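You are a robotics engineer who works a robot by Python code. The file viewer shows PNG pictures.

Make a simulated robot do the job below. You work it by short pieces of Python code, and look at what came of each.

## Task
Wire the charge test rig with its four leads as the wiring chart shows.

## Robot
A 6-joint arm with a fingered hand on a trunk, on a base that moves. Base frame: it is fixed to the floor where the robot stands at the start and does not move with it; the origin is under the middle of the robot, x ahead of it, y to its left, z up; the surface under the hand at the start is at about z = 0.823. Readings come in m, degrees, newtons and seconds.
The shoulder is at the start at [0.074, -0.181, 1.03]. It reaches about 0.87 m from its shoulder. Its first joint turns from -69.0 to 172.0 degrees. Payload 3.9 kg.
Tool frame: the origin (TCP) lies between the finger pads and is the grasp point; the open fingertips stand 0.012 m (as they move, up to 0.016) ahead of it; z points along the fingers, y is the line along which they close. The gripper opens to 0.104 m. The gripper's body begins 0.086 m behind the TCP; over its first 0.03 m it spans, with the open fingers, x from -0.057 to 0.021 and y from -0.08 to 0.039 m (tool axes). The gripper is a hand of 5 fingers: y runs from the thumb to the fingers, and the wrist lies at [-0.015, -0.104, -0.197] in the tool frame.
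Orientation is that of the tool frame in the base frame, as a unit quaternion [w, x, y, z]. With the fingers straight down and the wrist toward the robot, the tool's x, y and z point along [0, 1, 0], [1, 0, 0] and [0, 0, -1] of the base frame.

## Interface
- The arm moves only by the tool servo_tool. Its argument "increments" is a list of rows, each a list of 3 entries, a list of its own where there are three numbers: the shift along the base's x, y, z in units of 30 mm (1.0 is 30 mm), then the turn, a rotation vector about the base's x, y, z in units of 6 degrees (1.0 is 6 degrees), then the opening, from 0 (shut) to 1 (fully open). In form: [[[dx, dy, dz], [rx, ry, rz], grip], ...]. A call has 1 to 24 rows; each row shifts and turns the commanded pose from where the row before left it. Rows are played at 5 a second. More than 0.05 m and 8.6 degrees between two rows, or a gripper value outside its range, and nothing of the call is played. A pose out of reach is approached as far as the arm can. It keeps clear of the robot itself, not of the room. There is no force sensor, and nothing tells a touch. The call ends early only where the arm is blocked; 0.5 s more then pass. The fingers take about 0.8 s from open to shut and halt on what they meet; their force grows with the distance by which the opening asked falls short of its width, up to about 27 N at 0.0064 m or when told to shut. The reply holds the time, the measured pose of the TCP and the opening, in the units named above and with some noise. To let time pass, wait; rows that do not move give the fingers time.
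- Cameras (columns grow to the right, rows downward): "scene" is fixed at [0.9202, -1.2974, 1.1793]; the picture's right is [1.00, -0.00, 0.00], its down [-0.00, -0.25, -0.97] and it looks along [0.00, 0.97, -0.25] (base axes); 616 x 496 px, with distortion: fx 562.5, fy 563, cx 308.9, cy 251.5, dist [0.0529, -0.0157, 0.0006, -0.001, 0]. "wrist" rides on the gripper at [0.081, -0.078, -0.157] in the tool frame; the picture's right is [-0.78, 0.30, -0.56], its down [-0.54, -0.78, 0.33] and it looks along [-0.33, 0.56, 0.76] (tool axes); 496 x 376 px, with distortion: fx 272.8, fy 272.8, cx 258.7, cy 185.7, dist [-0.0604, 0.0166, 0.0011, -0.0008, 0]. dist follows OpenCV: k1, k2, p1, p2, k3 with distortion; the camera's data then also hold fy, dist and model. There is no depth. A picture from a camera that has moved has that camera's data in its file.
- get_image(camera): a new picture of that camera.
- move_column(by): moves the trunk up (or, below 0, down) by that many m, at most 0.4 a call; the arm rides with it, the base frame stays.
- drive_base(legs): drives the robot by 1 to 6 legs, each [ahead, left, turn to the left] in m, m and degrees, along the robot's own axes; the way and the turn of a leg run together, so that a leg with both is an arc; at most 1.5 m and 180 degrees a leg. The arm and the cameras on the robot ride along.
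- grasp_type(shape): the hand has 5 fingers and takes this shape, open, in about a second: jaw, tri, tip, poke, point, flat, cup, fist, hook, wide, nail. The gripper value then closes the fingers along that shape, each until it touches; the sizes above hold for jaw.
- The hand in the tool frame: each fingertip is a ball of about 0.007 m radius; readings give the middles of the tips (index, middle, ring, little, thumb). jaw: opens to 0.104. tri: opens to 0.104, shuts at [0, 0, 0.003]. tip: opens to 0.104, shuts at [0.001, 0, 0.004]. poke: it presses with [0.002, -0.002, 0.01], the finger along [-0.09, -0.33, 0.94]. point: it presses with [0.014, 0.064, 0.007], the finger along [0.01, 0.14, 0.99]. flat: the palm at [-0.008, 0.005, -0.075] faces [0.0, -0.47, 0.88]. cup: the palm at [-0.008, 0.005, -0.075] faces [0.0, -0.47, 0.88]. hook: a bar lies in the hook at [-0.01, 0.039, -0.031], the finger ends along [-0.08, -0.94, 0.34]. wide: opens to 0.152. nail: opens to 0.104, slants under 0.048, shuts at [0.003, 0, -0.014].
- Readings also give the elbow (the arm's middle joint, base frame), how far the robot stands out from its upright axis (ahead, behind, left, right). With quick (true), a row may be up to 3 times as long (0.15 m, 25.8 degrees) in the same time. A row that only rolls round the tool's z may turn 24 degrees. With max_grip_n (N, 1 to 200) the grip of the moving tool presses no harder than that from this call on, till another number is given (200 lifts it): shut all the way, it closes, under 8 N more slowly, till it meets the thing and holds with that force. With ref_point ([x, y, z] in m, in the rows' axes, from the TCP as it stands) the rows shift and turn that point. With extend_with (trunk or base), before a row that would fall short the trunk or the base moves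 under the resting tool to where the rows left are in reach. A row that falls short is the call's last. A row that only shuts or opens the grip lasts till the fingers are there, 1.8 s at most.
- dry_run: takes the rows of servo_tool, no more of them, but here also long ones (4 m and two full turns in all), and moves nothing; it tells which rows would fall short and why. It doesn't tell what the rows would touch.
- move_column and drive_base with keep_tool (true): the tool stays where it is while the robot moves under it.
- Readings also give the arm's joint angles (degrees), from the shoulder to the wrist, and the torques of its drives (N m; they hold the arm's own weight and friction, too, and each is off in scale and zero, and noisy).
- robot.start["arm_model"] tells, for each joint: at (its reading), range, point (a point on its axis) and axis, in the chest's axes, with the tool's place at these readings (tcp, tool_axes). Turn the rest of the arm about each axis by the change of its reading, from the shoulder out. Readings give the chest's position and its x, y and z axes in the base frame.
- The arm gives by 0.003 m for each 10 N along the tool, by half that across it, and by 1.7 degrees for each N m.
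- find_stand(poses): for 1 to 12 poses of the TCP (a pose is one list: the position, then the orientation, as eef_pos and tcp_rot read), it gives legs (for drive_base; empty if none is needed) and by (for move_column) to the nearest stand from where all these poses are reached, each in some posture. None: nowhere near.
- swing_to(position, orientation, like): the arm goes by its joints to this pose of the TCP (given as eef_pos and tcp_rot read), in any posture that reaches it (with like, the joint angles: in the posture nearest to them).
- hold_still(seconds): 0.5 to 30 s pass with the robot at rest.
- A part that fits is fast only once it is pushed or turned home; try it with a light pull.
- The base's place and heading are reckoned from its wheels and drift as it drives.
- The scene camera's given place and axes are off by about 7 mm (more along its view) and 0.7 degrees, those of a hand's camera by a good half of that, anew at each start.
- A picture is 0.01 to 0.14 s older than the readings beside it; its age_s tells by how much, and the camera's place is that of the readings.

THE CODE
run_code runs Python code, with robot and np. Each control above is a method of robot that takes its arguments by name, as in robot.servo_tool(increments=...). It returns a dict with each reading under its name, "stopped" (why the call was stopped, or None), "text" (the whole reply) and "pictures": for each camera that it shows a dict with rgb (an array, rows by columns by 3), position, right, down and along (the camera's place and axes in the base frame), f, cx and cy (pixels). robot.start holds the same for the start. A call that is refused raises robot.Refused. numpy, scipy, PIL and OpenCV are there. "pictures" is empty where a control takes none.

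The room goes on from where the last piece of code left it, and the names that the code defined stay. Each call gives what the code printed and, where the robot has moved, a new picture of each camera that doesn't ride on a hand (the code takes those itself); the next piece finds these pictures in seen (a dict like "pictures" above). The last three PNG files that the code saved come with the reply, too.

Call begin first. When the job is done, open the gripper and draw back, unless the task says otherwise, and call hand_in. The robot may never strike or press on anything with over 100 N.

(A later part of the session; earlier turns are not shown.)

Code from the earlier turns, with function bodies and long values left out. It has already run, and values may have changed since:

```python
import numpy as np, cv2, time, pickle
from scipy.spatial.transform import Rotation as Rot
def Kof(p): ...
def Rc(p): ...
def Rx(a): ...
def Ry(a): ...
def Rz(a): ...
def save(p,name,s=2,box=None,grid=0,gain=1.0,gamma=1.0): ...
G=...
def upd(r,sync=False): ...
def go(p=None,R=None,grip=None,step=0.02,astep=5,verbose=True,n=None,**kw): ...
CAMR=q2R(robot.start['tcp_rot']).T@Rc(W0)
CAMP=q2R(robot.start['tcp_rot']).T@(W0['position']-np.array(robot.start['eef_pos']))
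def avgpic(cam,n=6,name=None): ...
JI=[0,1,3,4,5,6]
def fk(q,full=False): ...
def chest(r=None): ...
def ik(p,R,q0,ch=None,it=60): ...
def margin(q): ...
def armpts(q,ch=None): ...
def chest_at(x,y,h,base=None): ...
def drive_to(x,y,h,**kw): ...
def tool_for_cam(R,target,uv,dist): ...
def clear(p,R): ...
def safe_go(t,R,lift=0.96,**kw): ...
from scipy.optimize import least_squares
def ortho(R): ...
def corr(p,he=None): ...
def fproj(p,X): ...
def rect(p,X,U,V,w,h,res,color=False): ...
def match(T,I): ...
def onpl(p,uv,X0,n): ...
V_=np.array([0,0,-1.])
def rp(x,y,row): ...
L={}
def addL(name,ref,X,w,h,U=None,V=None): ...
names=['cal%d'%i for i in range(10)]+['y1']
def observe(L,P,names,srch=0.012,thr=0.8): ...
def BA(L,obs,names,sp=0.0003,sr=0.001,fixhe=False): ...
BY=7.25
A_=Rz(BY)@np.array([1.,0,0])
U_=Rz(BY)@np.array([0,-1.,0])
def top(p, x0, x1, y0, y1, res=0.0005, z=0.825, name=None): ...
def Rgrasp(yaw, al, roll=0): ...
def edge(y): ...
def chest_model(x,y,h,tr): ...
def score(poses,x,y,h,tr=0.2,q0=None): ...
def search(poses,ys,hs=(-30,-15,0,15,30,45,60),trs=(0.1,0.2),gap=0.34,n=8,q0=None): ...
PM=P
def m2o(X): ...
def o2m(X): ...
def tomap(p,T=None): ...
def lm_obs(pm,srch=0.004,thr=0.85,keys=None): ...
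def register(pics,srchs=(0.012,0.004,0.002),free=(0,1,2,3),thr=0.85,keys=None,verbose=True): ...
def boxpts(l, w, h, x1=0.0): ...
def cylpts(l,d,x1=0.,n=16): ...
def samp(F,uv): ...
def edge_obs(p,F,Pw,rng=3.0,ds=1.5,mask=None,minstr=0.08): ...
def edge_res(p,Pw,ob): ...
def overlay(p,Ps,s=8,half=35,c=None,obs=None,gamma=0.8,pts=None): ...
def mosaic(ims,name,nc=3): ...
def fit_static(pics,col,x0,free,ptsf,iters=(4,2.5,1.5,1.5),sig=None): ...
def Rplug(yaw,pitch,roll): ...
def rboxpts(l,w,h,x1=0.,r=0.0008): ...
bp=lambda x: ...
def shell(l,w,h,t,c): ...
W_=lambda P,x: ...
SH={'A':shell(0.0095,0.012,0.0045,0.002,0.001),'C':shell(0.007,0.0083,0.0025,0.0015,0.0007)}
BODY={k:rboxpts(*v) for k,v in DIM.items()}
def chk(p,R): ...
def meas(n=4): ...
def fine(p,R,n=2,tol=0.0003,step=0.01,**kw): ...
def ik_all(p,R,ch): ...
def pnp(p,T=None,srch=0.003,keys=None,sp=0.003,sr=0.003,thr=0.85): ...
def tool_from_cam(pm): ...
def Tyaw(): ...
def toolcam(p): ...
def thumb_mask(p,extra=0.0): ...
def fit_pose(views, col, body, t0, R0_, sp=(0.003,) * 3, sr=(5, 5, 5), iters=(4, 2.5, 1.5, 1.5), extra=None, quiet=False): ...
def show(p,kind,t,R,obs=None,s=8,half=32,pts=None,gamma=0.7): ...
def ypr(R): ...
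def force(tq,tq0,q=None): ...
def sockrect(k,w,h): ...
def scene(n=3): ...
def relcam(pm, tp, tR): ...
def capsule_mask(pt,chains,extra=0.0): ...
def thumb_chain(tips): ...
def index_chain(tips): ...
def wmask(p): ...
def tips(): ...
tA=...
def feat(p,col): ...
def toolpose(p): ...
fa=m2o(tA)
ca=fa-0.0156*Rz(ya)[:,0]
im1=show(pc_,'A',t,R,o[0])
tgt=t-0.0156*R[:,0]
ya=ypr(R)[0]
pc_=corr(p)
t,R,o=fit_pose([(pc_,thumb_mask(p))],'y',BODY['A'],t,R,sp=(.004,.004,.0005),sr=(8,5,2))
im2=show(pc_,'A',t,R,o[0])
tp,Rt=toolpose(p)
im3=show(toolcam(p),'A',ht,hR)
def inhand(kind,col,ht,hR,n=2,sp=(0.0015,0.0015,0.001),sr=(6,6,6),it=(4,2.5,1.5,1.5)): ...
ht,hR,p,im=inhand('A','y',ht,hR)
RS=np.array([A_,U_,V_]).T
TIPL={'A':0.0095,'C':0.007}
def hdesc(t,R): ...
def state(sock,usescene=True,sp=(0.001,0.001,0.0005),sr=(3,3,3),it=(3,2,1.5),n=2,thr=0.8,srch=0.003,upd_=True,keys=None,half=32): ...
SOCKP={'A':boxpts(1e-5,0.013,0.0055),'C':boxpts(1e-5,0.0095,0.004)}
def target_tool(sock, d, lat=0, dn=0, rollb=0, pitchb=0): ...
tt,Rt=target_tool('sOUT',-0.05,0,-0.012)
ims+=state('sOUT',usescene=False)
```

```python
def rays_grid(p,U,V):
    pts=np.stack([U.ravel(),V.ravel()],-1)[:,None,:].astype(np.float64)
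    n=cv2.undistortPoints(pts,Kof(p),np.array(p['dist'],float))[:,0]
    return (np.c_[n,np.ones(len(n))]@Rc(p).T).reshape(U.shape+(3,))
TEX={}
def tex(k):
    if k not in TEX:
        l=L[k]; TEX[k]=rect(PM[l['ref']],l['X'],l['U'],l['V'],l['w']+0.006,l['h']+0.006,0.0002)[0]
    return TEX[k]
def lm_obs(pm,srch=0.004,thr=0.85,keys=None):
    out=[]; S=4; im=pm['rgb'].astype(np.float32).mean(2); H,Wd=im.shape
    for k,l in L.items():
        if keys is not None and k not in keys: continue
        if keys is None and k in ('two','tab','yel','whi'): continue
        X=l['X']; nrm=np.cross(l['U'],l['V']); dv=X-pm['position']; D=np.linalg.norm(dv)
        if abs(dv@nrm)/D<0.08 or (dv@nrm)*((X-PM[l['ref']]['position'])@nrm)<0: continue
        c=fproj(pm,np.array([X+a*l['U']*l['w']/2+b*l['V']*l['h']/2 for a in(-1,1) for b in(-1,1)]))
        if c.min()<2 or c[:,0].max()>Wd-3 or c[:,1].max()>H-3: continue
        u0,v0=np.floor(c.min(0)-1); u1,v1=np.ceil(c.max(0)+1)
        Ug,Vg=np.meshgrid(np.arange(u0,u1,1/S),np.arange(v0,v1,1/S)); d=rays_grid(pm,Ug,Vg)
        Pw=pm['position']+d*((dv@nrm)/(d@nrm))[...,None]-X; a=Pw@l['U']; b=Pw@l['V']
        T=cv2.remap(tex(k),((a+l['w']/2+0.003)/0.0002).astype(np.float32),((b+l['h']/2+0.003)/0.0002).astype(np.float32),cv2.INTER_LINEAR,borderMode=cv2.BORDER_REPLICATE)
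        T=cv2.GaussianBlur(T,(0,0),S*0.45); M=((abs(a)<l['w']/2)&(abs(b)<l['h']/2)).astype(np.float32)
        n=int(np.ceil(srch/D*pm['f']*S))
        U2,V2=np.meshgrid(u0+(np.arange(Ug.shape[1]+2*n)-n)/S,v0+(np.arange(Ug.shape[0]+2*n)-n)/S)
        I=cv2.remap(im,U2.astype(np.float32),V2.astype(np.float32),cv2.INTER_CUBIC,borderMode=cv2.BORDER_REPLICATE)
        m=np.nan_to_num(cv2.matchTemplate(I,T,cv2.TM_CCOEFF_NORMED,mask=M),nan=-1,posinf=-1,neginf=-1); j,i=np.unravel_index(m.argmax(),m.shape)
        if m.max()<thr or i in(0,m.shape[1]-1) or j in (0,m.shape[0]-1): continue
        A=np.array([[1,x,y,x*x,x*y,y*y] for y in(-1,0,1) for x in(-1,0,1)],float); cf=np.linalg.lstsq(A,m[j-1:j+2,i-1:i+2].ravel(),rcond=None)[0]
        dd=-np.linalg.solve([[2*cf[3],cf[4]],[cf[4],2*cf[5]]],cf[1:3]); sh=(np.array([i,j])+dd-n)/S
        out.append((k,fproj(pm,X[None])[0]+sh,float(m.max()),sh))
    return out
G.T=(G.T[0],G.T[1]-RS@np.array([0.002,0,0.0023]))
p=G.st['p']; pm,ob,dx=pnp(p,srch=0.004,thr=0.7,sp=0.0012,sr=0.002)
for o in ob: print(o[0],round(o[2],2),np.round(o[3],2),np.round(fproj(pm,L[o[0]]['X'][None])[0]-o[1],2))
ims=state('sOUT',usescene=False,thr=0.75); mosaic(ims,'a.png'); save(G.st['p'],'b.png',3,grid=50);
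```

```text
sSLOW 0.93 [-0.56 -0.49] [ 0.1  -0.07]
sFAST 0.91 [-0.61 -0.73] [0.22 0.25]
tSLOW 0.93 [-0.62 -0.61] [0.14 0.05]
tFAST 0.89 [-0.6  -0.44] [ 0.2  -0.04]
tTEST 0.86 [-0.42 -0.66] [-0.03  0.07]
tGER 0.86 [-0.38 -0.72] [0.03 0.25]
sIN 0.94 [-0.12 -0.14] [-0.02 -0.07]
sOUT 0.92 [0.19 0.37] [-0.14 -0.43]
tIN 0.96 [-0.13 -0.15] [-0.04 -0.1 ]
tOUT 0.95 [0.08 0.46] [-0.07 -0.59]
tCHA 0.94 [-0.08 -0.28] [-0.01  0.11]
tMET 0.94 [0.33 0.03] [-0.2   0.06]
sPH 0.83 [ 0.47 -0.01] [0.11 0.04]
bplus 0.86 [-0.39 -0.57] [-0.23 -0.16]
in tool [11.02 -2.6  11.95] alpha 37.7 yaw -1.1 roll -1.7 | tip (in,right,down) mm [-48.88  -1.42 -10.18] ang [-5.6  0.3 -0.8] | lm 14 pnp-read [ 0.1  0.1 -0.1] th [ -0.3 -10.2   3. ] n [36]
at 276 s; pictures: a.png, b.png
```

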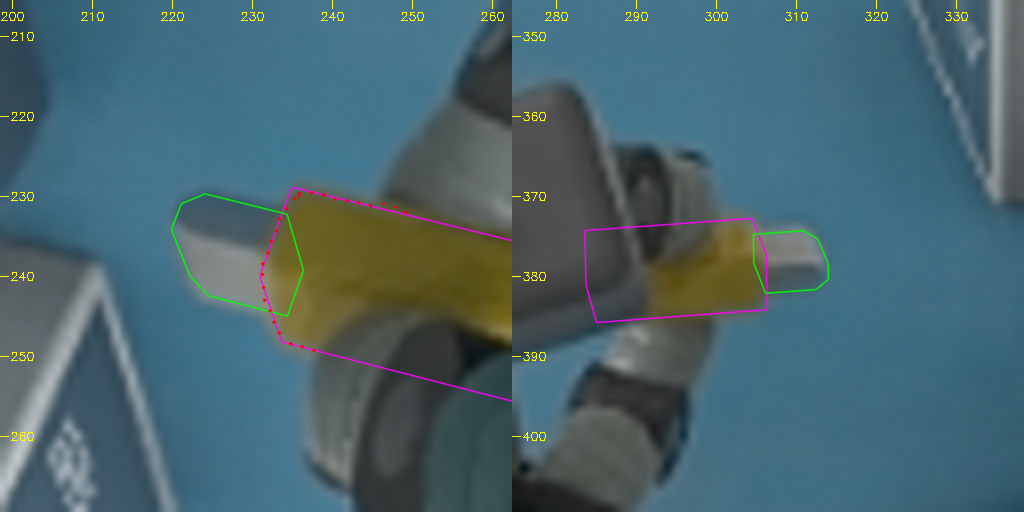

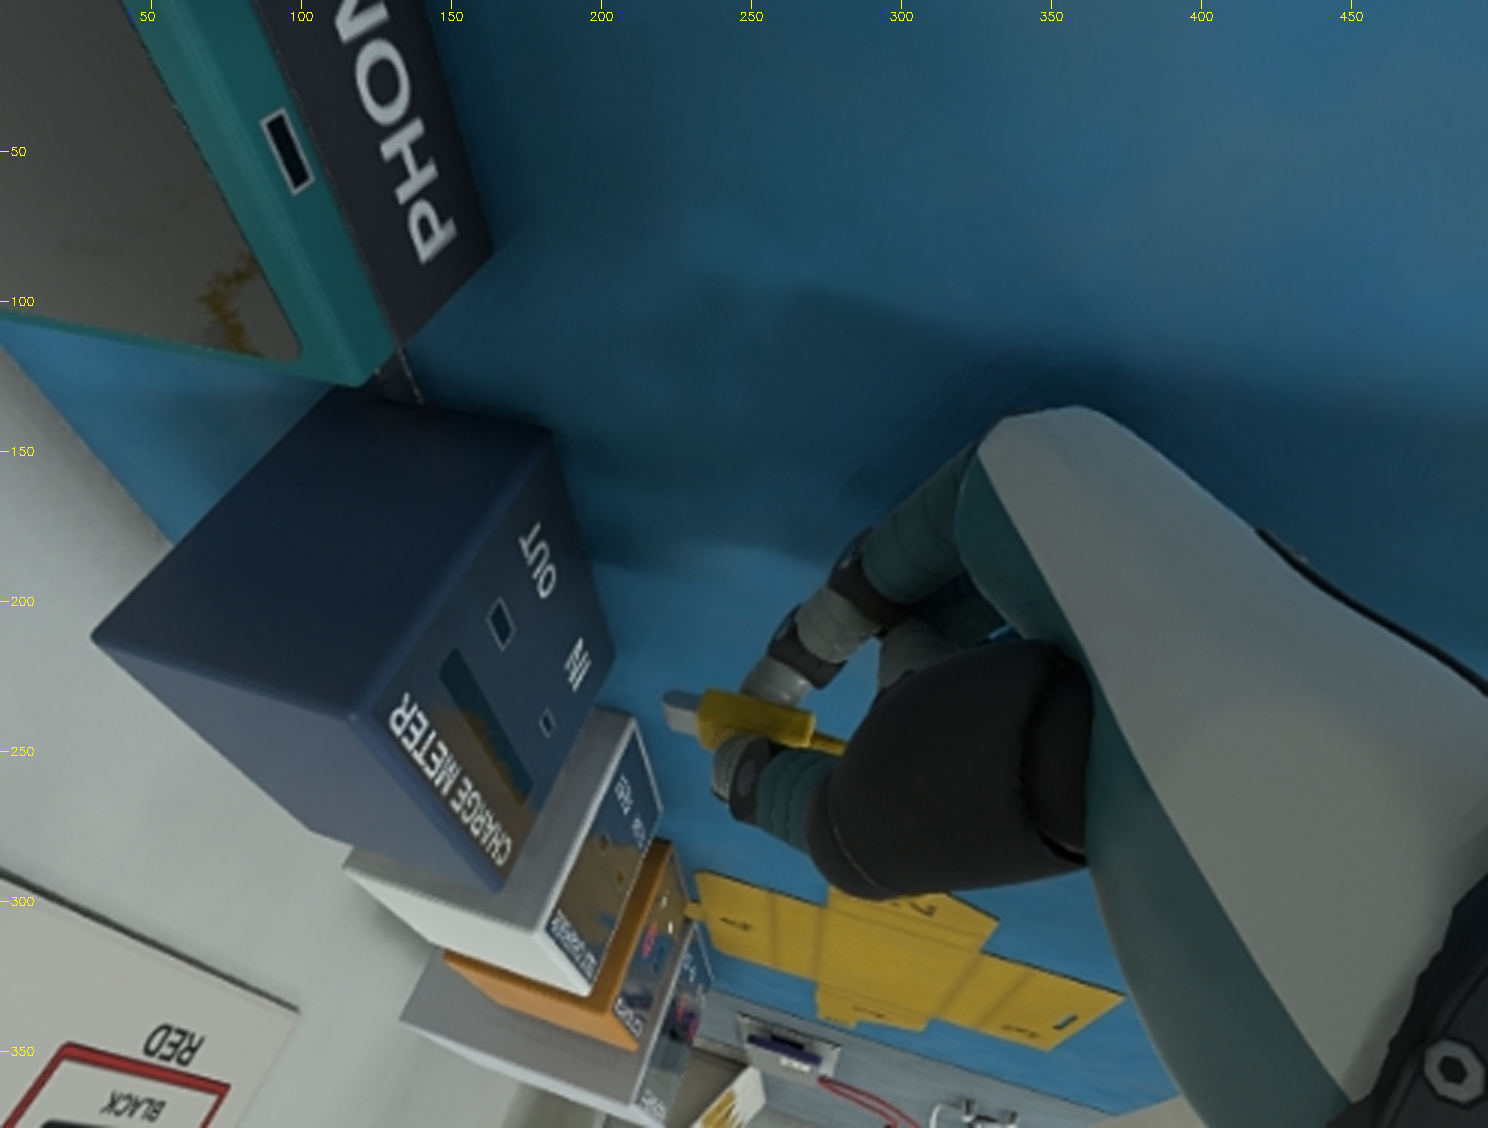

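```python
extra_views={'pu1':tomap(corr(G.st['p']))}
def refine_map(extra):
    global PM
    V={k:corr(G.pics[k]) for k in names}; V.update(extra)
    Vc={k:(PM[k] if k in PM else pnp_map(V[k])) for k in V}
    ks=[k for k in L if k not in ('two',)]; nm=list(V)
    obs={n_:lm_obs(Vc[n_],0.002,0.85,keys=ks) for n_ in nm}
    X0=np.array([L[k]['X'] for k in ks])
    def un(x): return X0+x[:3*len(ks)].reshape(-1,3),x[3*len(ks):].reshape(-1,6)
    def f(x):
        Xs,dv=un(x); r=[]
        for i,n_ in enumerate(nm):
            if obs[n_]: r.append(((fproj(corr(V[n_],dv[i]),Xs[[ks.index(o[0]) for o in obs[n_]]])-np.array([o[1] for o in obs[n_]]))/0.08).ravel())
            w=1 if n_ in names else 4
            r.append(dv[i,:3]/0.0006/w); r.append(dv[i,3:]/0.002/w)
        r.append((Xs-X0).ravel()/0.01); return np.concatenate(r)
    s=least_squares(f,np.zeros(3*len(ks)+6*len(nm)),loss='soft_l1',x_scale=0.001,max_nfev=30); Xs,dv=un(s.x)
    print('med',np.median(np.abs(s.fun))*0.08)
    for k,X in zip(ks,Xs): print(k,np.round(RS.T@(X-L[k]['X'])*1e3,2),np.round(RS.T@(X-Xs[ks.index('sOUT')])*1e3,2)); L[k]['X']=X
    PM={n_:corr(V[n_],dv[i]) for i,n_ in enumerate(nm)}; TEX.clear()
def pnp_map(pm):
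    ob=lm_obs(pm,0.003,0.8); X=np.array([L[o[0]]['X'] for o in ob]); uv=np.array([o[1] for o in ob])
    s=least_squares(lambda x: np.r_[((fproj(corr(pm,x),X)-uv)/0.1).ravel(),x[:3]/0.003,x[3:]/0.004],np.zeros(6),loss='soft_l1',x_scale=0.001); return corr(pm,s.x)
refine_map(extra_views)
def center(k,view,w=0.02,h=0.01):
    I=rect(PM[view],L[k]['X'],U_,V_,w+0.004,h+0.004,0.0001)[0]; T=rect(PM[view],L[k]['X'],U_,V_,w,h,0.0001)[0][::-1,::-1].copy()
    I=I-cv2.GaussianBlur(I,(0,0),15); T=T-cv2.GaussianBlur(T,(0,0),15)
    d,s=match(T,I); return d*0.05,s
for k,vs_ in (('sPH',['pu1','cal6']),('sOUT',['cal0','cal6','cal1','pu1']),('sIN',['cal0','cal1','pu1']),('sFAST',['cal4','cal0','cal3']),('bplus',['cal4'])):
    print(k,[(np.round(center(k,v,*((0.014,0.006) if k in('sPH','sIN') else (0.017,0.009) if k!='bplus' else (0.02,0.02)))[0],2).tolist()) for v in vs_])
save(np.hstack([rect(PM[v],L[k]['X'],U_,V_,0.02,0.014,0.00005,True)[0] for k,v in (('sPH','pu1'),('sOUT','cal6'),('sIN','cal0'),('sFAST','cal0'))]),'a.png',1,grid=20,gamma=0.6);
```

```text
med 0.016911047746497196
sSLOW [-0.29 -0.04 -0.17] [  -0.24 -192.04   -0.52]
sFAST [-0.11 -0.12 -0.06] [  -0.17 -150.12   -0.29]
tSLOW [-0.21 -0.05 -0.13] [  -0.03 -192.15   21.66]
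tFAST [-0.19 -0.06 -0.13] [   0.01 -150.07   21.87]
tTEST [-0.33 -0.07 -0.13] [  -0.12 -195.28  -35.83]
tGER [-0.2  -0.07 -0.06] [   0.04 -147.3   -35.56]
sIN [-0.32 -0.17 -0.15] [ -0.02 -51.96   0.11]
sOUT [-0.38 -0.3  -0.2 ] [0. 0. 0.]
tIN [-0.32 -0.2  -0.14] [  0.18 -52.14  22.11]
tOUT [-0.39 -0.35 -0.27] [ 0.2  -0.18 22.28]
tCHA [-0.27 -0.2  -0.07] [  0.2  -53.42 -35.37]
tMET [-0.25 -0.24 -0.04] [  0.26   2.91 -34.94]
sPH [0.04 0.2  0.22] [  0.01 118.96   0.32]
tPH [-0.04  0.12  0.12] [  2.17 119.05  27.53]
tab [-0.15 -0.05 -0.13] [-103.35 -178.79   42.76]
yel [-0.13 -0.17 -0.15] [ 224.42  -53.34 -133.92]
whi [ 0.48 -0.33 -0.01] [ 223.77 -138.62 -134.81]
bplus [-0.92  0.27 -0.42] [  -0.39 -291.34   -1.43]
sPH [[0.03, -0.01], [-0.1, -0.03]]
sOUT [[-0.09, 0.05], [-0.07, 0.01], [-0.09, 0.02], [-0.03, 0.02]]
sIN [[-0.26, -0.23], [-0.18, -0.22], [-0.29, -0.24]]
sFAST [[-0.08, -0.21], [-0.12, -0.19], [-0.04, -0.17]]
bplus [[0.24, 0.43]]
<string>:34: RuntimeWarning: invalid value encountered in power
<string>:34: RuntimeWarning: invalid value encountered in cast
at 276 s; pictures: a.png
```

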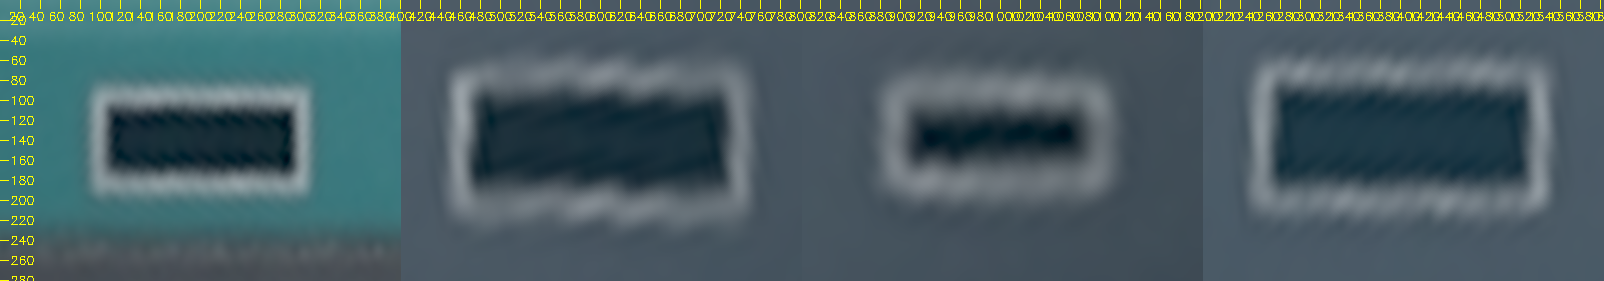

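```python
for k,(a,b) in dict(sIN=(-.24,-.23),sFAST=(-.08,-.19),sOUT=(-.07,.03),bplus=(.24,.43)).items(): L[k]['X']=L[k]['X']+(a*U_+b*V_)*1e-3
TEX.clear()
def aim(sock,d,lat=0,dn=0,rollb=0,pitchb=0,rot_=True,step=0.004,gain=1.0):
    st=G.st; tt,Rt=target_tool(sock,d,lat,dn,rollb,pitchb); D=G.T[0]
    if rot_:
        dp=tt-st['tp']; dR=D@Rt@st['tR'].T@D.T
    else:
        dp=L[sock]['X']+RS@np.array([d,lat,dn])-st['tip']; dR=np.eye(3)
    go(G.cp+gain*D@dp,dR@G.cR,step=step,astep=3,verbose=False)
def nudge(a=0,r=0,d=0,step=0.002): go(G.cp+G.T[0]@RS@np.array([a,r,d])*1e-3,step=step,verbose=False)
def tq(n=3): return meas(n)['tq']
def F(t0,n=3):
    f=RS.T@G.T[0].T@force(tq(n),t0); return np.round(f,1)
ims=state('sOUT',usescene=False,thr=0.75)
aim('sOUT',-0.014,0,-0.005,rollb=-3)
ims=state('sOUT',usescene=False,thr=0.75); t0=tq()
for i in range(4):
    nudge(d=1.25); print(F(t0),G.m['tq'][JI])
ims+=state('sOUT',usescene=False,thr=0.75)
mosaic(ims,'a.png',2)
```

```text
in tool [11.05 -2.64 11.91] alpha 37.7 yaw -1.2 roll -1.9 | tip (in,right,down) mm [-49.07  -0.58 -10.43] ang [-5.7  0.5 -0.8] | lm 14 pnp-read [-0.4  0.5 -0.4] th [ -0.3 -10.2   3. ] n [36]
in tool [11.16 -2.85 11.77] alpha 37.1 yaw -1.5 roll -0.2 | tip (in,right,down) mm [-12.57   0.63  -6.03] ang [-1.6  0.3  0.7] | lm 11 pnp-read [-0.2  0.7 -2.1] th [ -0.3 -10.2   3. ] n [36]
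[ 0.1 -0.1  0.1] [ 9.9267  7.8267  5.6133  0.18    0.34   -0.1567]
[-0.1  0.  -0. ] [ 9.9167  7.6967  5.6067  0.19    0.35   -0.1533]
[ 0.  -0.   0.1] [ 9.89    7.7833  5.65    0.1933  0.35   -0.1467]
[ 0.1 -0.   0. ] [ 9.89    7.7667  5.6033  0.1967  0.34   -0.1533]
in tool [12.25 -2.54 11.67] alpha 36.2 yaw -2.0 roll 1.3 | tip (in,right,down) mm [-12.19   0.75  -0.26] ang [-0.2  0.8  1.6] | lm 10 pnp-read [-1.5 -0.5 -1.4] th [  1.3 -10.4   3.4] n [36]
at 288 s; pictures: scene, a.png
```

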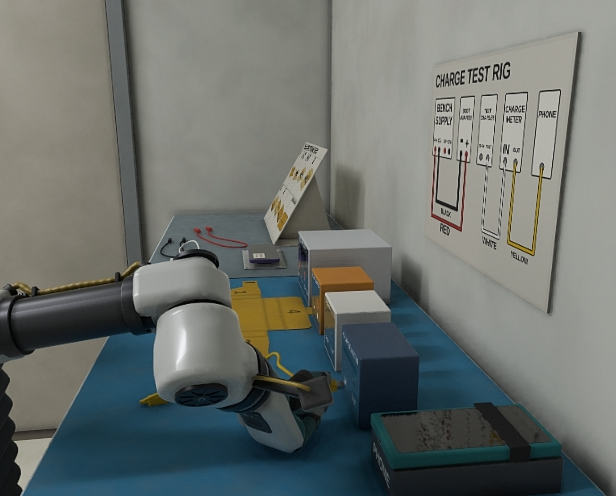

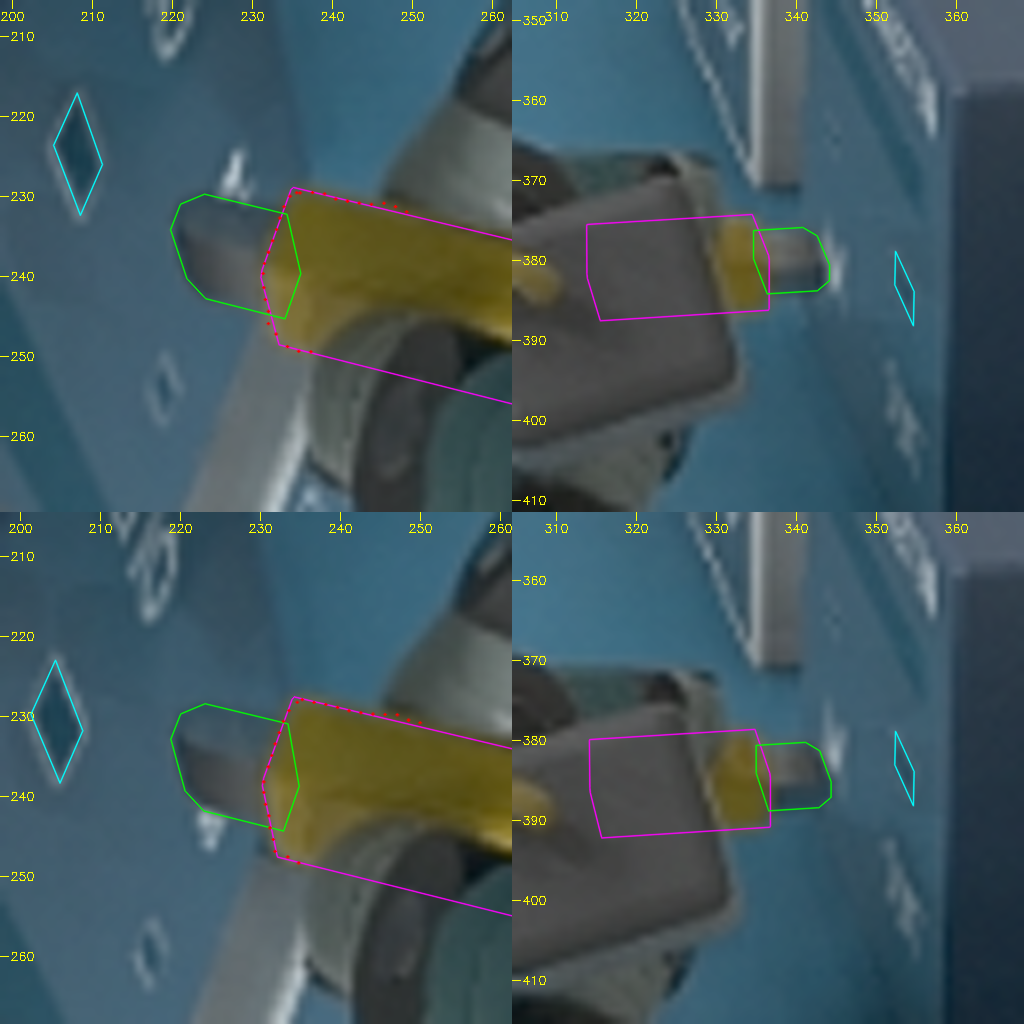

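```python
aim('sOUT',-0.003,0,0,rot_=False)
ims=state('sOUT',usescene=False,thr=0.7,half=22)
aim('sOUT',-0.002,0,0,rot_=False)
ims+=state('sOUT',usescene=False,thr=0.7,half=22)
mosaic(ims,'a.png',2)
```

```text
in tool [12.23 -2.19 11.66] alpha 36.2 yaw -1.4 roll 0.2 | tip (in,right,down) mm [-4.16  0.72  0.67] ang [-1.3  0.1  1.6] | lm 11 pnp-read [-0.7 -0.8 -0.8] th [  1.3 -10.4   3.4] n [36]
in tool [12.22 -2.24 11.6 ] alpha 36.5 yaw -1.2 roll 0.3 | tip (in,right,down) mm [-1.92  1.    0.56] ang [-1.2  0.   1.4] | lm 4 pnp-read [-1.  -1.  -2.3] th [  1.3 -10.4   3.4] n [36]
at 290 s; pictures: scene, a.png
```

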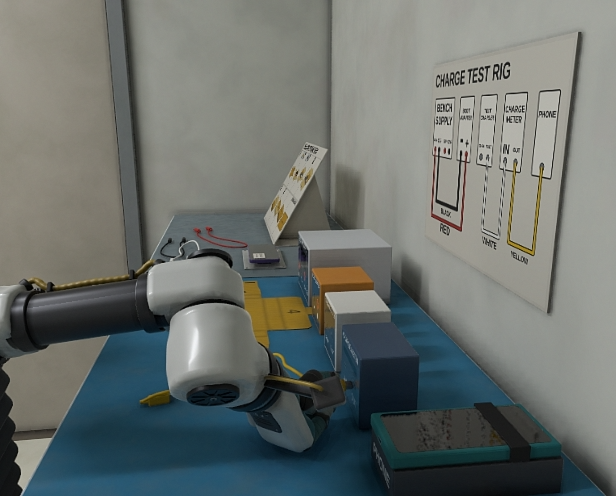

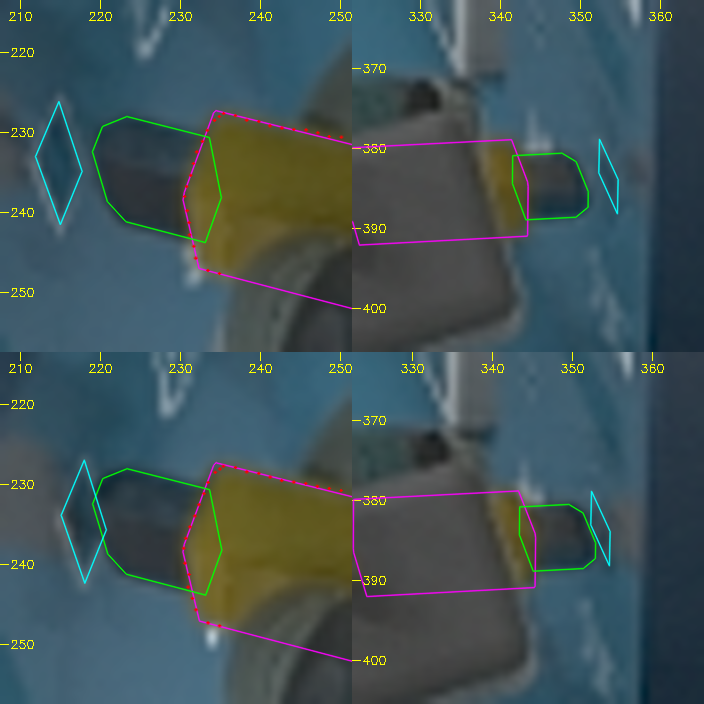

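```python
nudge(0,-0.8,-0.5); t0=tq(); ims=[]
for i in range(5):
    nudge(1.5); f=F(t0,2); print('F(in,right,down)',f); ims+=state('sOUT',usescene=False,thr=0.7,half=22,n=1)[:1]
    if f[0]<-4: break
mosaic(ims,'a.png',3)
```

```text
F(in,right,down) [-0.4  0.3 -0.4]
in tool [11.93 -2.44 11.31] alpha 37.0 yaw -2.6 roll -0.1 | tip (in,right,down) mm [-0.56 -0.75 -0.35] ang [-1.5  1.3  0.8] | lm 11 pnp-read [-0.4 -0.2 -0.9] th [  1.3 -10.4   3.4] n [34]
F(in,right,down) [-2.2  0.9  0.3]
in tool [11.81 -1.79 10.79] alpha 36.8 yaw -0.4 roll 0.3 | tip (in,right,down) mm [ 0.48 -0.87 -0.02] ang [-1.2 -0.9  1. ] | lm 9 pnp-read [-0.6  0.4 -1.9] th [ 1.  -9.7  3.1] n [36]
F(in,right,down) [-3.4  0.9 -0. ]
in tool [11.57 -2.28 10.59] alpha 36.8 yaw -2.6 roll -0.8 | tip (in,right,down) mm [ 0.96 -0.38 -0.18] ang [-2.4  1.2  1.1] | lm 5 pnp-read [ 0.4  0.1 -3. ] th [ 1.  -9.7  3.1] n [36]
F(in,right,down) [-4.6  1.   0.1]
in tool [11.29 -2.19 10.63] alpha 37.2 yaw -2.8 roll -0.9 | tip (in,right,down) mm [ 1.6  -0.15 -0.3 ] ang [-2.5  1.3  0.6] | lm 10 pnp-read [-0.   0.2 -1.5] th [ 0.4 -9.7  3.2] n [35]
at 299 s; pictures: scene, a.png
```

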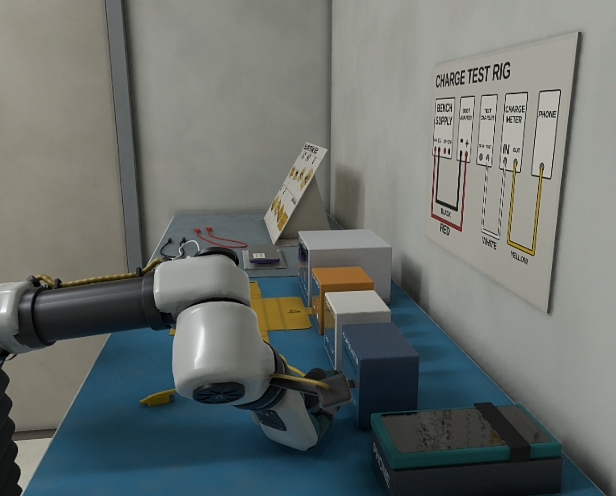

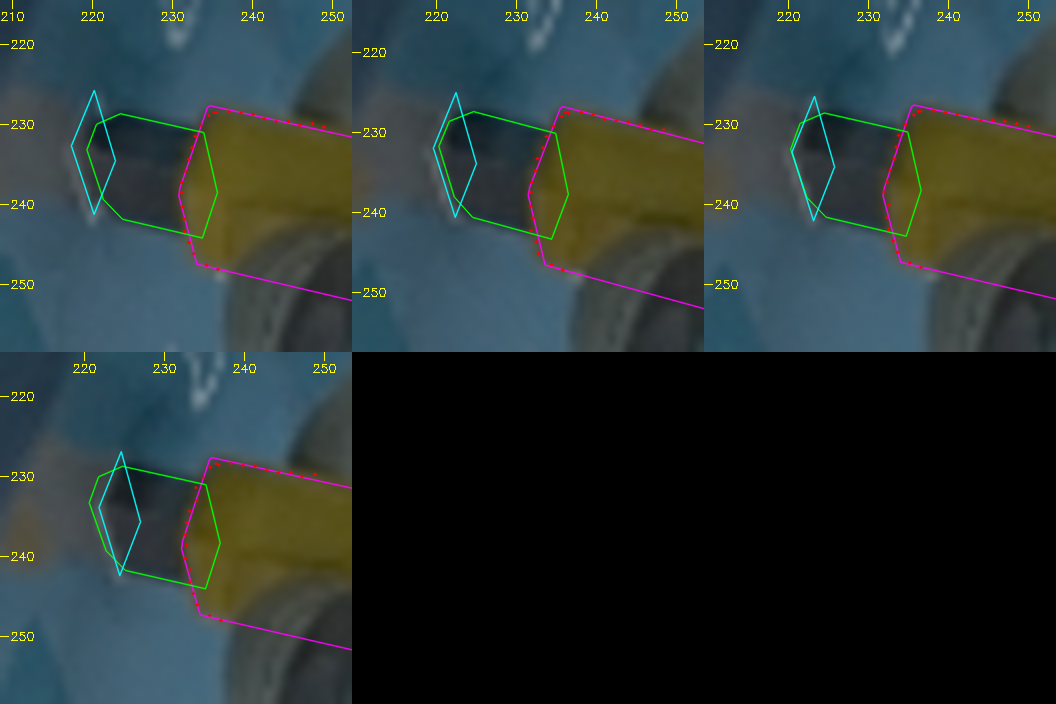

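```python
ims=[]
for i in range(5):
    nudge(1.2,0.4 if i<2 else 0); f=F(t0,2); print('F(in,right,down)',f); ims+=state('sOUT',usescene=False,thr=0.7,half=22,n=1)[:1]
    if f[0]<-8 or abs(G.hR[1,0])>0.15: break
mosaic(ims,'a.png',3)
```

```text
F(in,right,down) [-6.   1.4  0.1]
in tool [10.69 -2.1  10.38] alpha 36.7 yaw -0.4 roll -0.5 | tip (in,right,down) mm [ 2.26 -0.3   0.16] ang [-2.2 -1.   1. ] | lm 5 pnp-read [-0.1 -1.1 -2.4] th [ -0.2 -10.5   3.4] n [36]
F(in,right,down) [-6.5  0.9 -0.1]
in tool [10.61 -2.24 10.38] alpha 36.9 yaw -1.0 roll -0.5 | tip (in,right,down) mm [ 2.37 -0.06  0.03] ang [-2.1 -0.4  0.8] | lm 5 pnp-read [-0.1 -0.9 -2.5] th [ -0.2 -10.5   3.4] n [36]
F(in,right,down) [-7.3  1.2  0.1]
in tool [10.49 -2.25 10.  ] alpha 36.4 yaw -1.2 roll -1.4 | tip (in,right,down) mm [ 2.96 -0.18  0.05] ang [-2.9 -0.1  1.3] | lm 10 pnp-read [-1.2 -0.8 -0.6] th [ -0.2 -10.5   3.4] n [35]
F(in,right,down) [-8.4  1.4  0.1]
in tool [10.28 -2.37  9.78] alpha 36.8 yaw -1.4 roll -1.4 | tip (in,right,down) mm [ 3.33 -0.29 -0.01] ang [-3.   0.   0.9] | lm 9 pnp-read [-1.2  0.3 -0.7] th [ -0.2 -10.5   3.4] n [35]
at 305 s; pictures: scene, a.png
```

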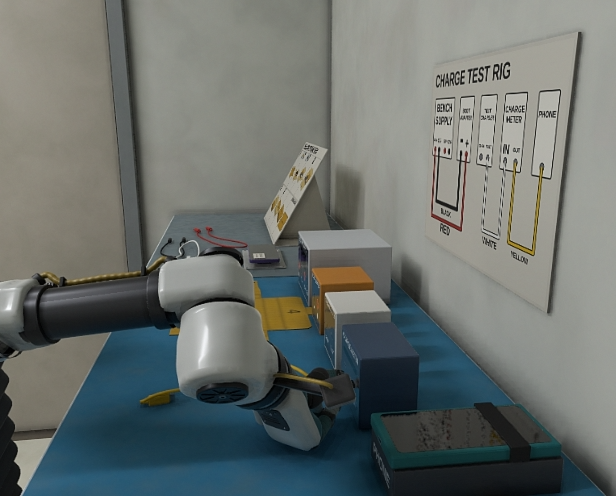

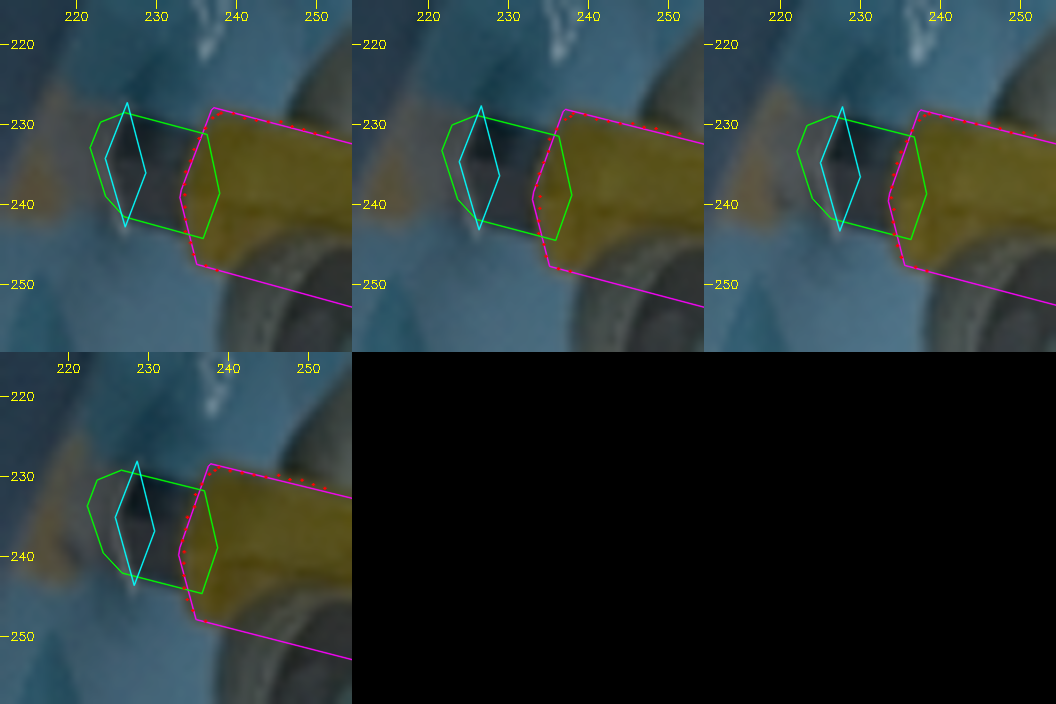

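```python
ims=[]
for i in range(4):
    nudge(1.5,0.3); f=F(t0,2); print('F(in,right,down)',f); ims+=state('sOUT',usescene=False,thr=0.7,half=22,n=1)[:1]
    if f[0]<-12 or abs(G.hR[1,0])>0.15: break
mosaic(ims,'a.png',3)
```

```text
F(in,right,down) [-9.7  1.3 -0.1]
in tool [ 9.61 -2.43  9.57] alpha 36.7 yaw -3.1 roll -2.0 | tip (in,right,down) mm [ 3.89 -0.43  0.11] ang [-3.5  1.6  1. ] | lm 8 pnp-read [-0.8 -0.3 -1.1] th [-1.4 -9.   2.6] n [35]
F(in,right,down) [-10.3   1.   -0.5]
in tool [ 9.21 -2.47  9.56] alpha 37.4 yaw -4.1 roll -2.1 | tip (in,right,down) mm [4.26 0.25 0.05] ang [-3.7  2.6  0.3] | lm 7 pnp-read [-1.4 -1.2 -1.3] th [-1.4 -9.   2.6] n [34]
F(in,right,down) [-3.3  1.  -0. ]
in tool [ 9.22 -1.28  9.42] alpha 37.8 yaw -2.6 roll -2.1 | tip (in,right,down) mm [ 8.97 -0.23  0.59] ang [-3.5  1.4  0. ] | lm 9 pnp-read [ 0.1 -2.2 -0.7] th [ 1.7 -7.3  2.2] n [14]
F(in,right,down) [-4.7  1.1 -1. ]
in tool [ 8.12 -0.82  9.26] alpha 38.8 yaw -1.6 roll -3.9 | tip (in,right,down) mm [ 9.07 -0.54  1.3 ] ang [-5.4  0.3 -1. ] | lm 4 pnp-read [-0.6 -0.6 -2. ] th [ 0.8 -7.   1.4] n [16]
at 311 s; pictures: scene, a.png
```

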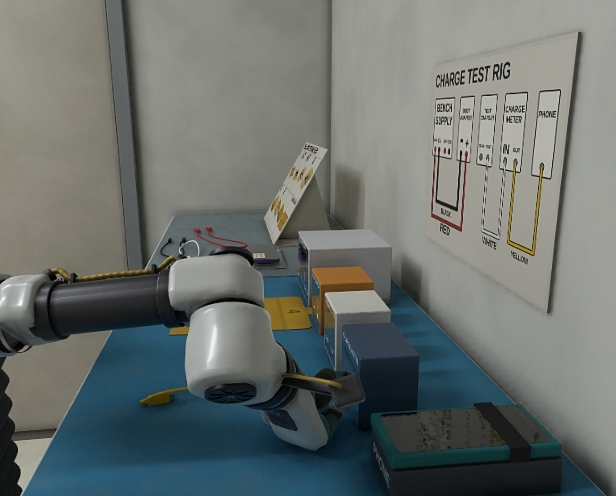

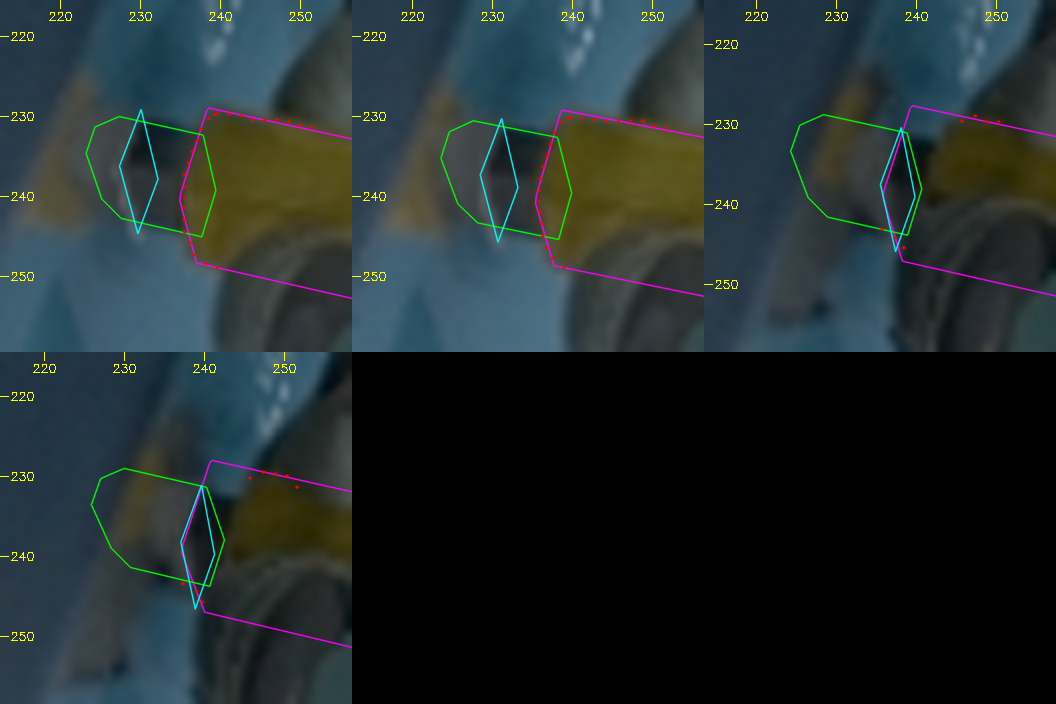

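```python
im0=save(G.st['p'],None,8,(210,205,280,275),gamma=.6)
nudge(-3.0); print(F(t0,2)); tips()
p1=avgpic('wrist',2)
go(grip=0.17); tips(); p2=avgpic('wrist',2)
nudge(-6,0,0); p3=avgpic('wrist',2); print(F(t0,2))
mosaic([im0]+[save(p,None,8,(210,205,280,275),gamma=.6) for p in (p1,p2,p3)],'a.png',2)
```

```text
[ 2.5 -0.6  0.8]
idx [2.3 5.6 3.5] mid [ -7.8  -2.8 -59.8] th [ 1.5 -8.4  2.8] w 0.0016
t 315.5 pos [ 0.9699 -0.6931  0.867 ] err mm [ 0.  -0.5 -1.3] deg [-0.2  0.3 -0.3] w 0.0188 q [35.5, 26.3, 0.0, 61.2, 66.8, -72.2, 115.5] stop None
idx [ 0.9 16.4  3.8] mid [ -8.6  -4.3 -47.9] th [ -0.5 -17.    3.5] w 0.0188
[-0.6  0.6 -0.5]
at 318 s; pictures: scene, a.png
```

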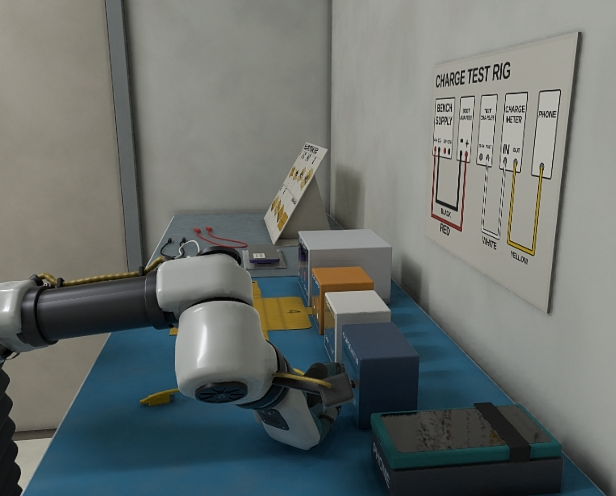

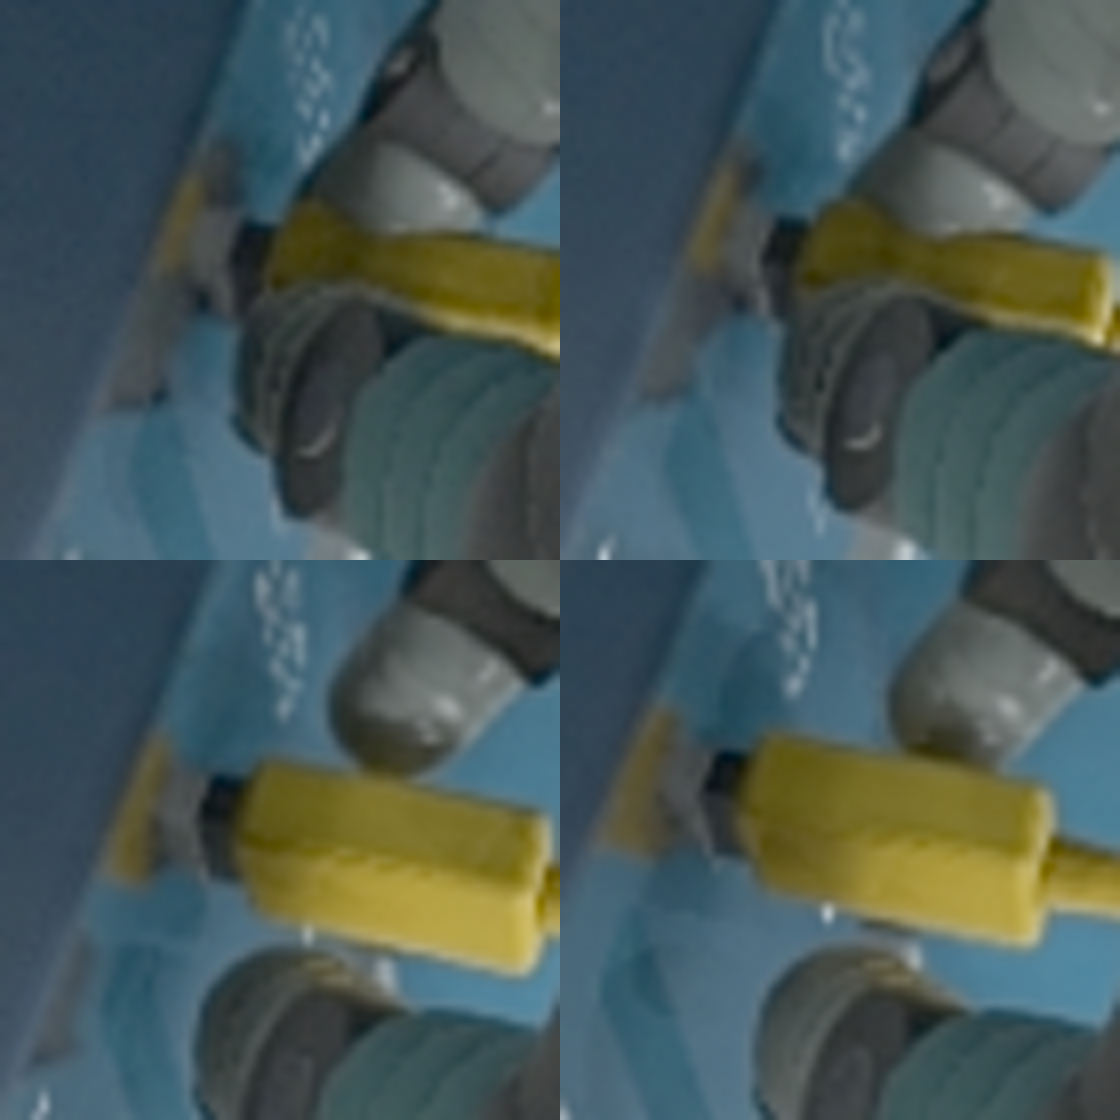

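```python
def seated(sock,kind,col,d0=0.005,n=2,scene_too=False,thr=0.7):
    p=avgpic('wrist',n); pm,ob,dx=pnp(p,srch=0.004,thr=thr,sp=0.0012,sr=0.002); tp,tR=tool_from_cam(pm)
    q=dict(pm); q['position']=RS.T@(pm['position']-L[sock]['X'])
    for k in ('right','down','along'): q[k]=RS.T@pm[k]
    t,R,o=fit_pose([(q,thumb_mask(p))],col,BODY[kind],np.array([d0-TIPL[kind],0,0]),np.eye(3),sp=(.004,.0003,.0005),sr=(3,4,3),iters=(5,3,2,1.5),quiet=True)
    print('gap mm %.2f'%(-t[0]*1e3),np.round(t[1:]*1e3,2),'ang',np.round(Rot.from_matrix(R).as_rotvec(degrees=True),1),'lm',len(ob),'tcp',np.round(RS.T@(tp-L[sock]['X'])*1e3,1))
    tw=RS@t+L[sock]['X']; G.ht=tR.T@(tw-tp); G.hR=tR.T@RS@R; G.st=dict(p=p,pm=pm,tp=tp,tR=tR,tip=tw+RS@R[:,0]*TIPL[kind])
    return overlay(q,[BODY[kind]@R.T+t,SOCKP[kind]],8,30,c=fproj(q,np.array([[-0.012,0,0]]))[0],obs=o[0],gamma=.6)
ims=[seated('sOUT','A','y')]; print(hdesc(G.ht,G.hR))
# pinch centre (tool) relative to the plug, in socket axes
pc=np.array([0.0005,-0.0012,0.0033]); rel=G.hR.T@(pc-G.ht); print(rel*1e3)
nudge(*((np.array([-0.018,0,0])-rel)*1e3))
ims.append(seated('sOUT','A','y')); print(G.hR.T@(pc-G.ht)*1e3,F(t0,2))
mosaic(ims,'a.png')
```

```text
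gap mm 4.56 [-0.05  0.18] ang [-1.1  0.4 -3.7] lm 7 tcp [-20.9   1.4   0.8]
in tool [12.01 -1.01 11.15] alpha 41.5 yaw -1.7 roll 0.3
[-13.8069  -1.7655  -0.5973]
gap mm 4.59 [-0.05  0.13] ang [-1.3  0.3 -4.3] lm 7 tcp [-24.2   4.    0.7]
[-17.2276   0.4798  -0.5328] [ 0.   0.1 -0.1]
at 319 s; pictures: scene, a.png
```

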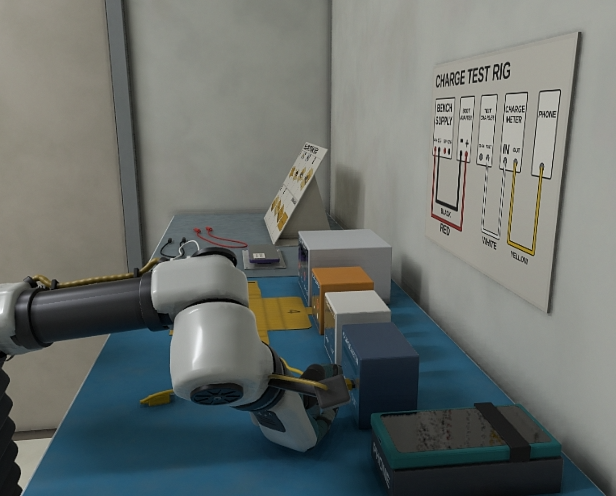

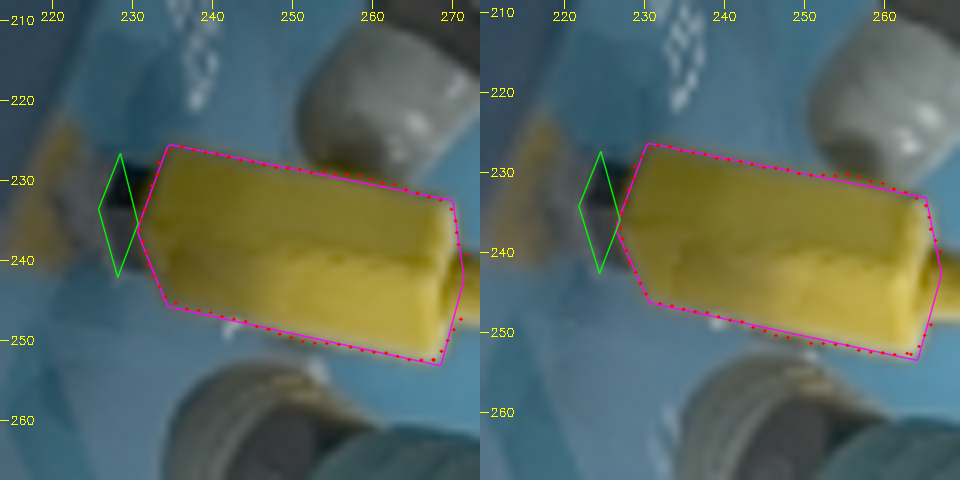

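```python
nudge(0,-0.8,0.4); t0=tq()
go(grip=0.0,max_grip_n=16); tips(); print(F(t0,2))
def push(sock,n,step=2.0,fmax=20,half=24):
    ims=[]
    for i in range(n):
        nudge(step); f=F(G.t0,1); print('F',f); ims+=state(sock,usescene=False,thr=0.65,half=half,n=1,sp=(.002,.001,.0015),it=(5,3,2,1.5),srch=0.004)[:1]
        if f[0]<-fmax or abs(G.hR[1,0])>0.2: break
    return ims
G.t0=t0
ims=push('sOUT',8,fmax=16)
mosaic(ims,'a.png',4)
```

```text
t 322.6 pos [ 0.9608 -0.6934  0.8672] err mm [ 0.9  1.6 -0.1] deg [-0.3  0.5  0. ] w 0.0065 q [32.9, 27.1, 0.0, 65.0, 67.5, -72.2, 117.2] stop None
idx [3.6 9.1 4.2] mid [ -9.1  -3.3 -50.1] th [ 0.9 -8.3  2.3] w 0.0065
[-0.2  0.2  0.9]
F [-3.7  0.5 -0.5]
in tool [12.78 -1.58 14.92] alpha 42.0 yaw -3.8 roll -1.2 | tip (in,right,down) mm [ 5.01 -1.39  0.14] ang [-2.6  2.5 -4.3] | lm 11 pnp-read [-0.8 -0.5 -0.2] th [-0.3 -9.4  1.9] n [39]
F [-6.4  0.3  0. ]
in tool [11.8  -2.   15.11] alpha 43.2 yaw -6.6 roll -2.0 | tip (in,right,down) mm [ 5.15 -1.99  0.14] ang [-3.   5.3 -5.5] | lm 10 pnp-read [-0.1 -0.6 -1.7] th [-0.9 -7.3  1.9] n [37]
F [-8.4  0.5 -0.2]
in tool [11.74 -1.99 15.15] alpha 42.8 yaw -7.3 roll -2.1 | tip (in,right,down) mm [ 5.22 -2.1   0.06] ang [-3.   5.9 -5.2] | lm 10 pnp-read [-0.1 -0.6 -1.8] th [-0.9 -7.3  1.9] n [37]
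F [-12.3   0.4  -0.2]
in tool [11.28 -1.97 15.  ] alpha 43.9 yaw -7.3 roll -1.9 | tip (in,right,down) mm [ 5.23 -2.01  0.1 ] ang [-2.8  5.8 -6.3] | lm 9 pnp-read [-1.  -0.5 -1. ] th [-0.9 -7.3  1.9] n [37]
F [-13.4   1.5  -1.7]
in tool [10.78 -2.23 15.34] alpha 45.9 yaw -8.4 roll -2.3 | tip (in,right,down) mm [ 6.78 -2.76  0.09] ang [-3.   7.  -8.3] | lm 12 pnp-read [-0.4 -0.4 -1.4] th [-1.2 -9.4  1.8] n [37]
F [-16.7   0.9  -1.7]
in tool [10.46 -2.33 14.66] alpha 45.8 yaw -6.8 roll -2.3 | tip (in,right,down) mm [ 6.9 -2.   0.2] ang [-3.3  5.4 -8.3] | lm 7 pnp-read [-0.3 -1.5 -2.5] th [-1.2 -9.4  1.8] n [35]
at 330 s; pictures: scene, a.png
```

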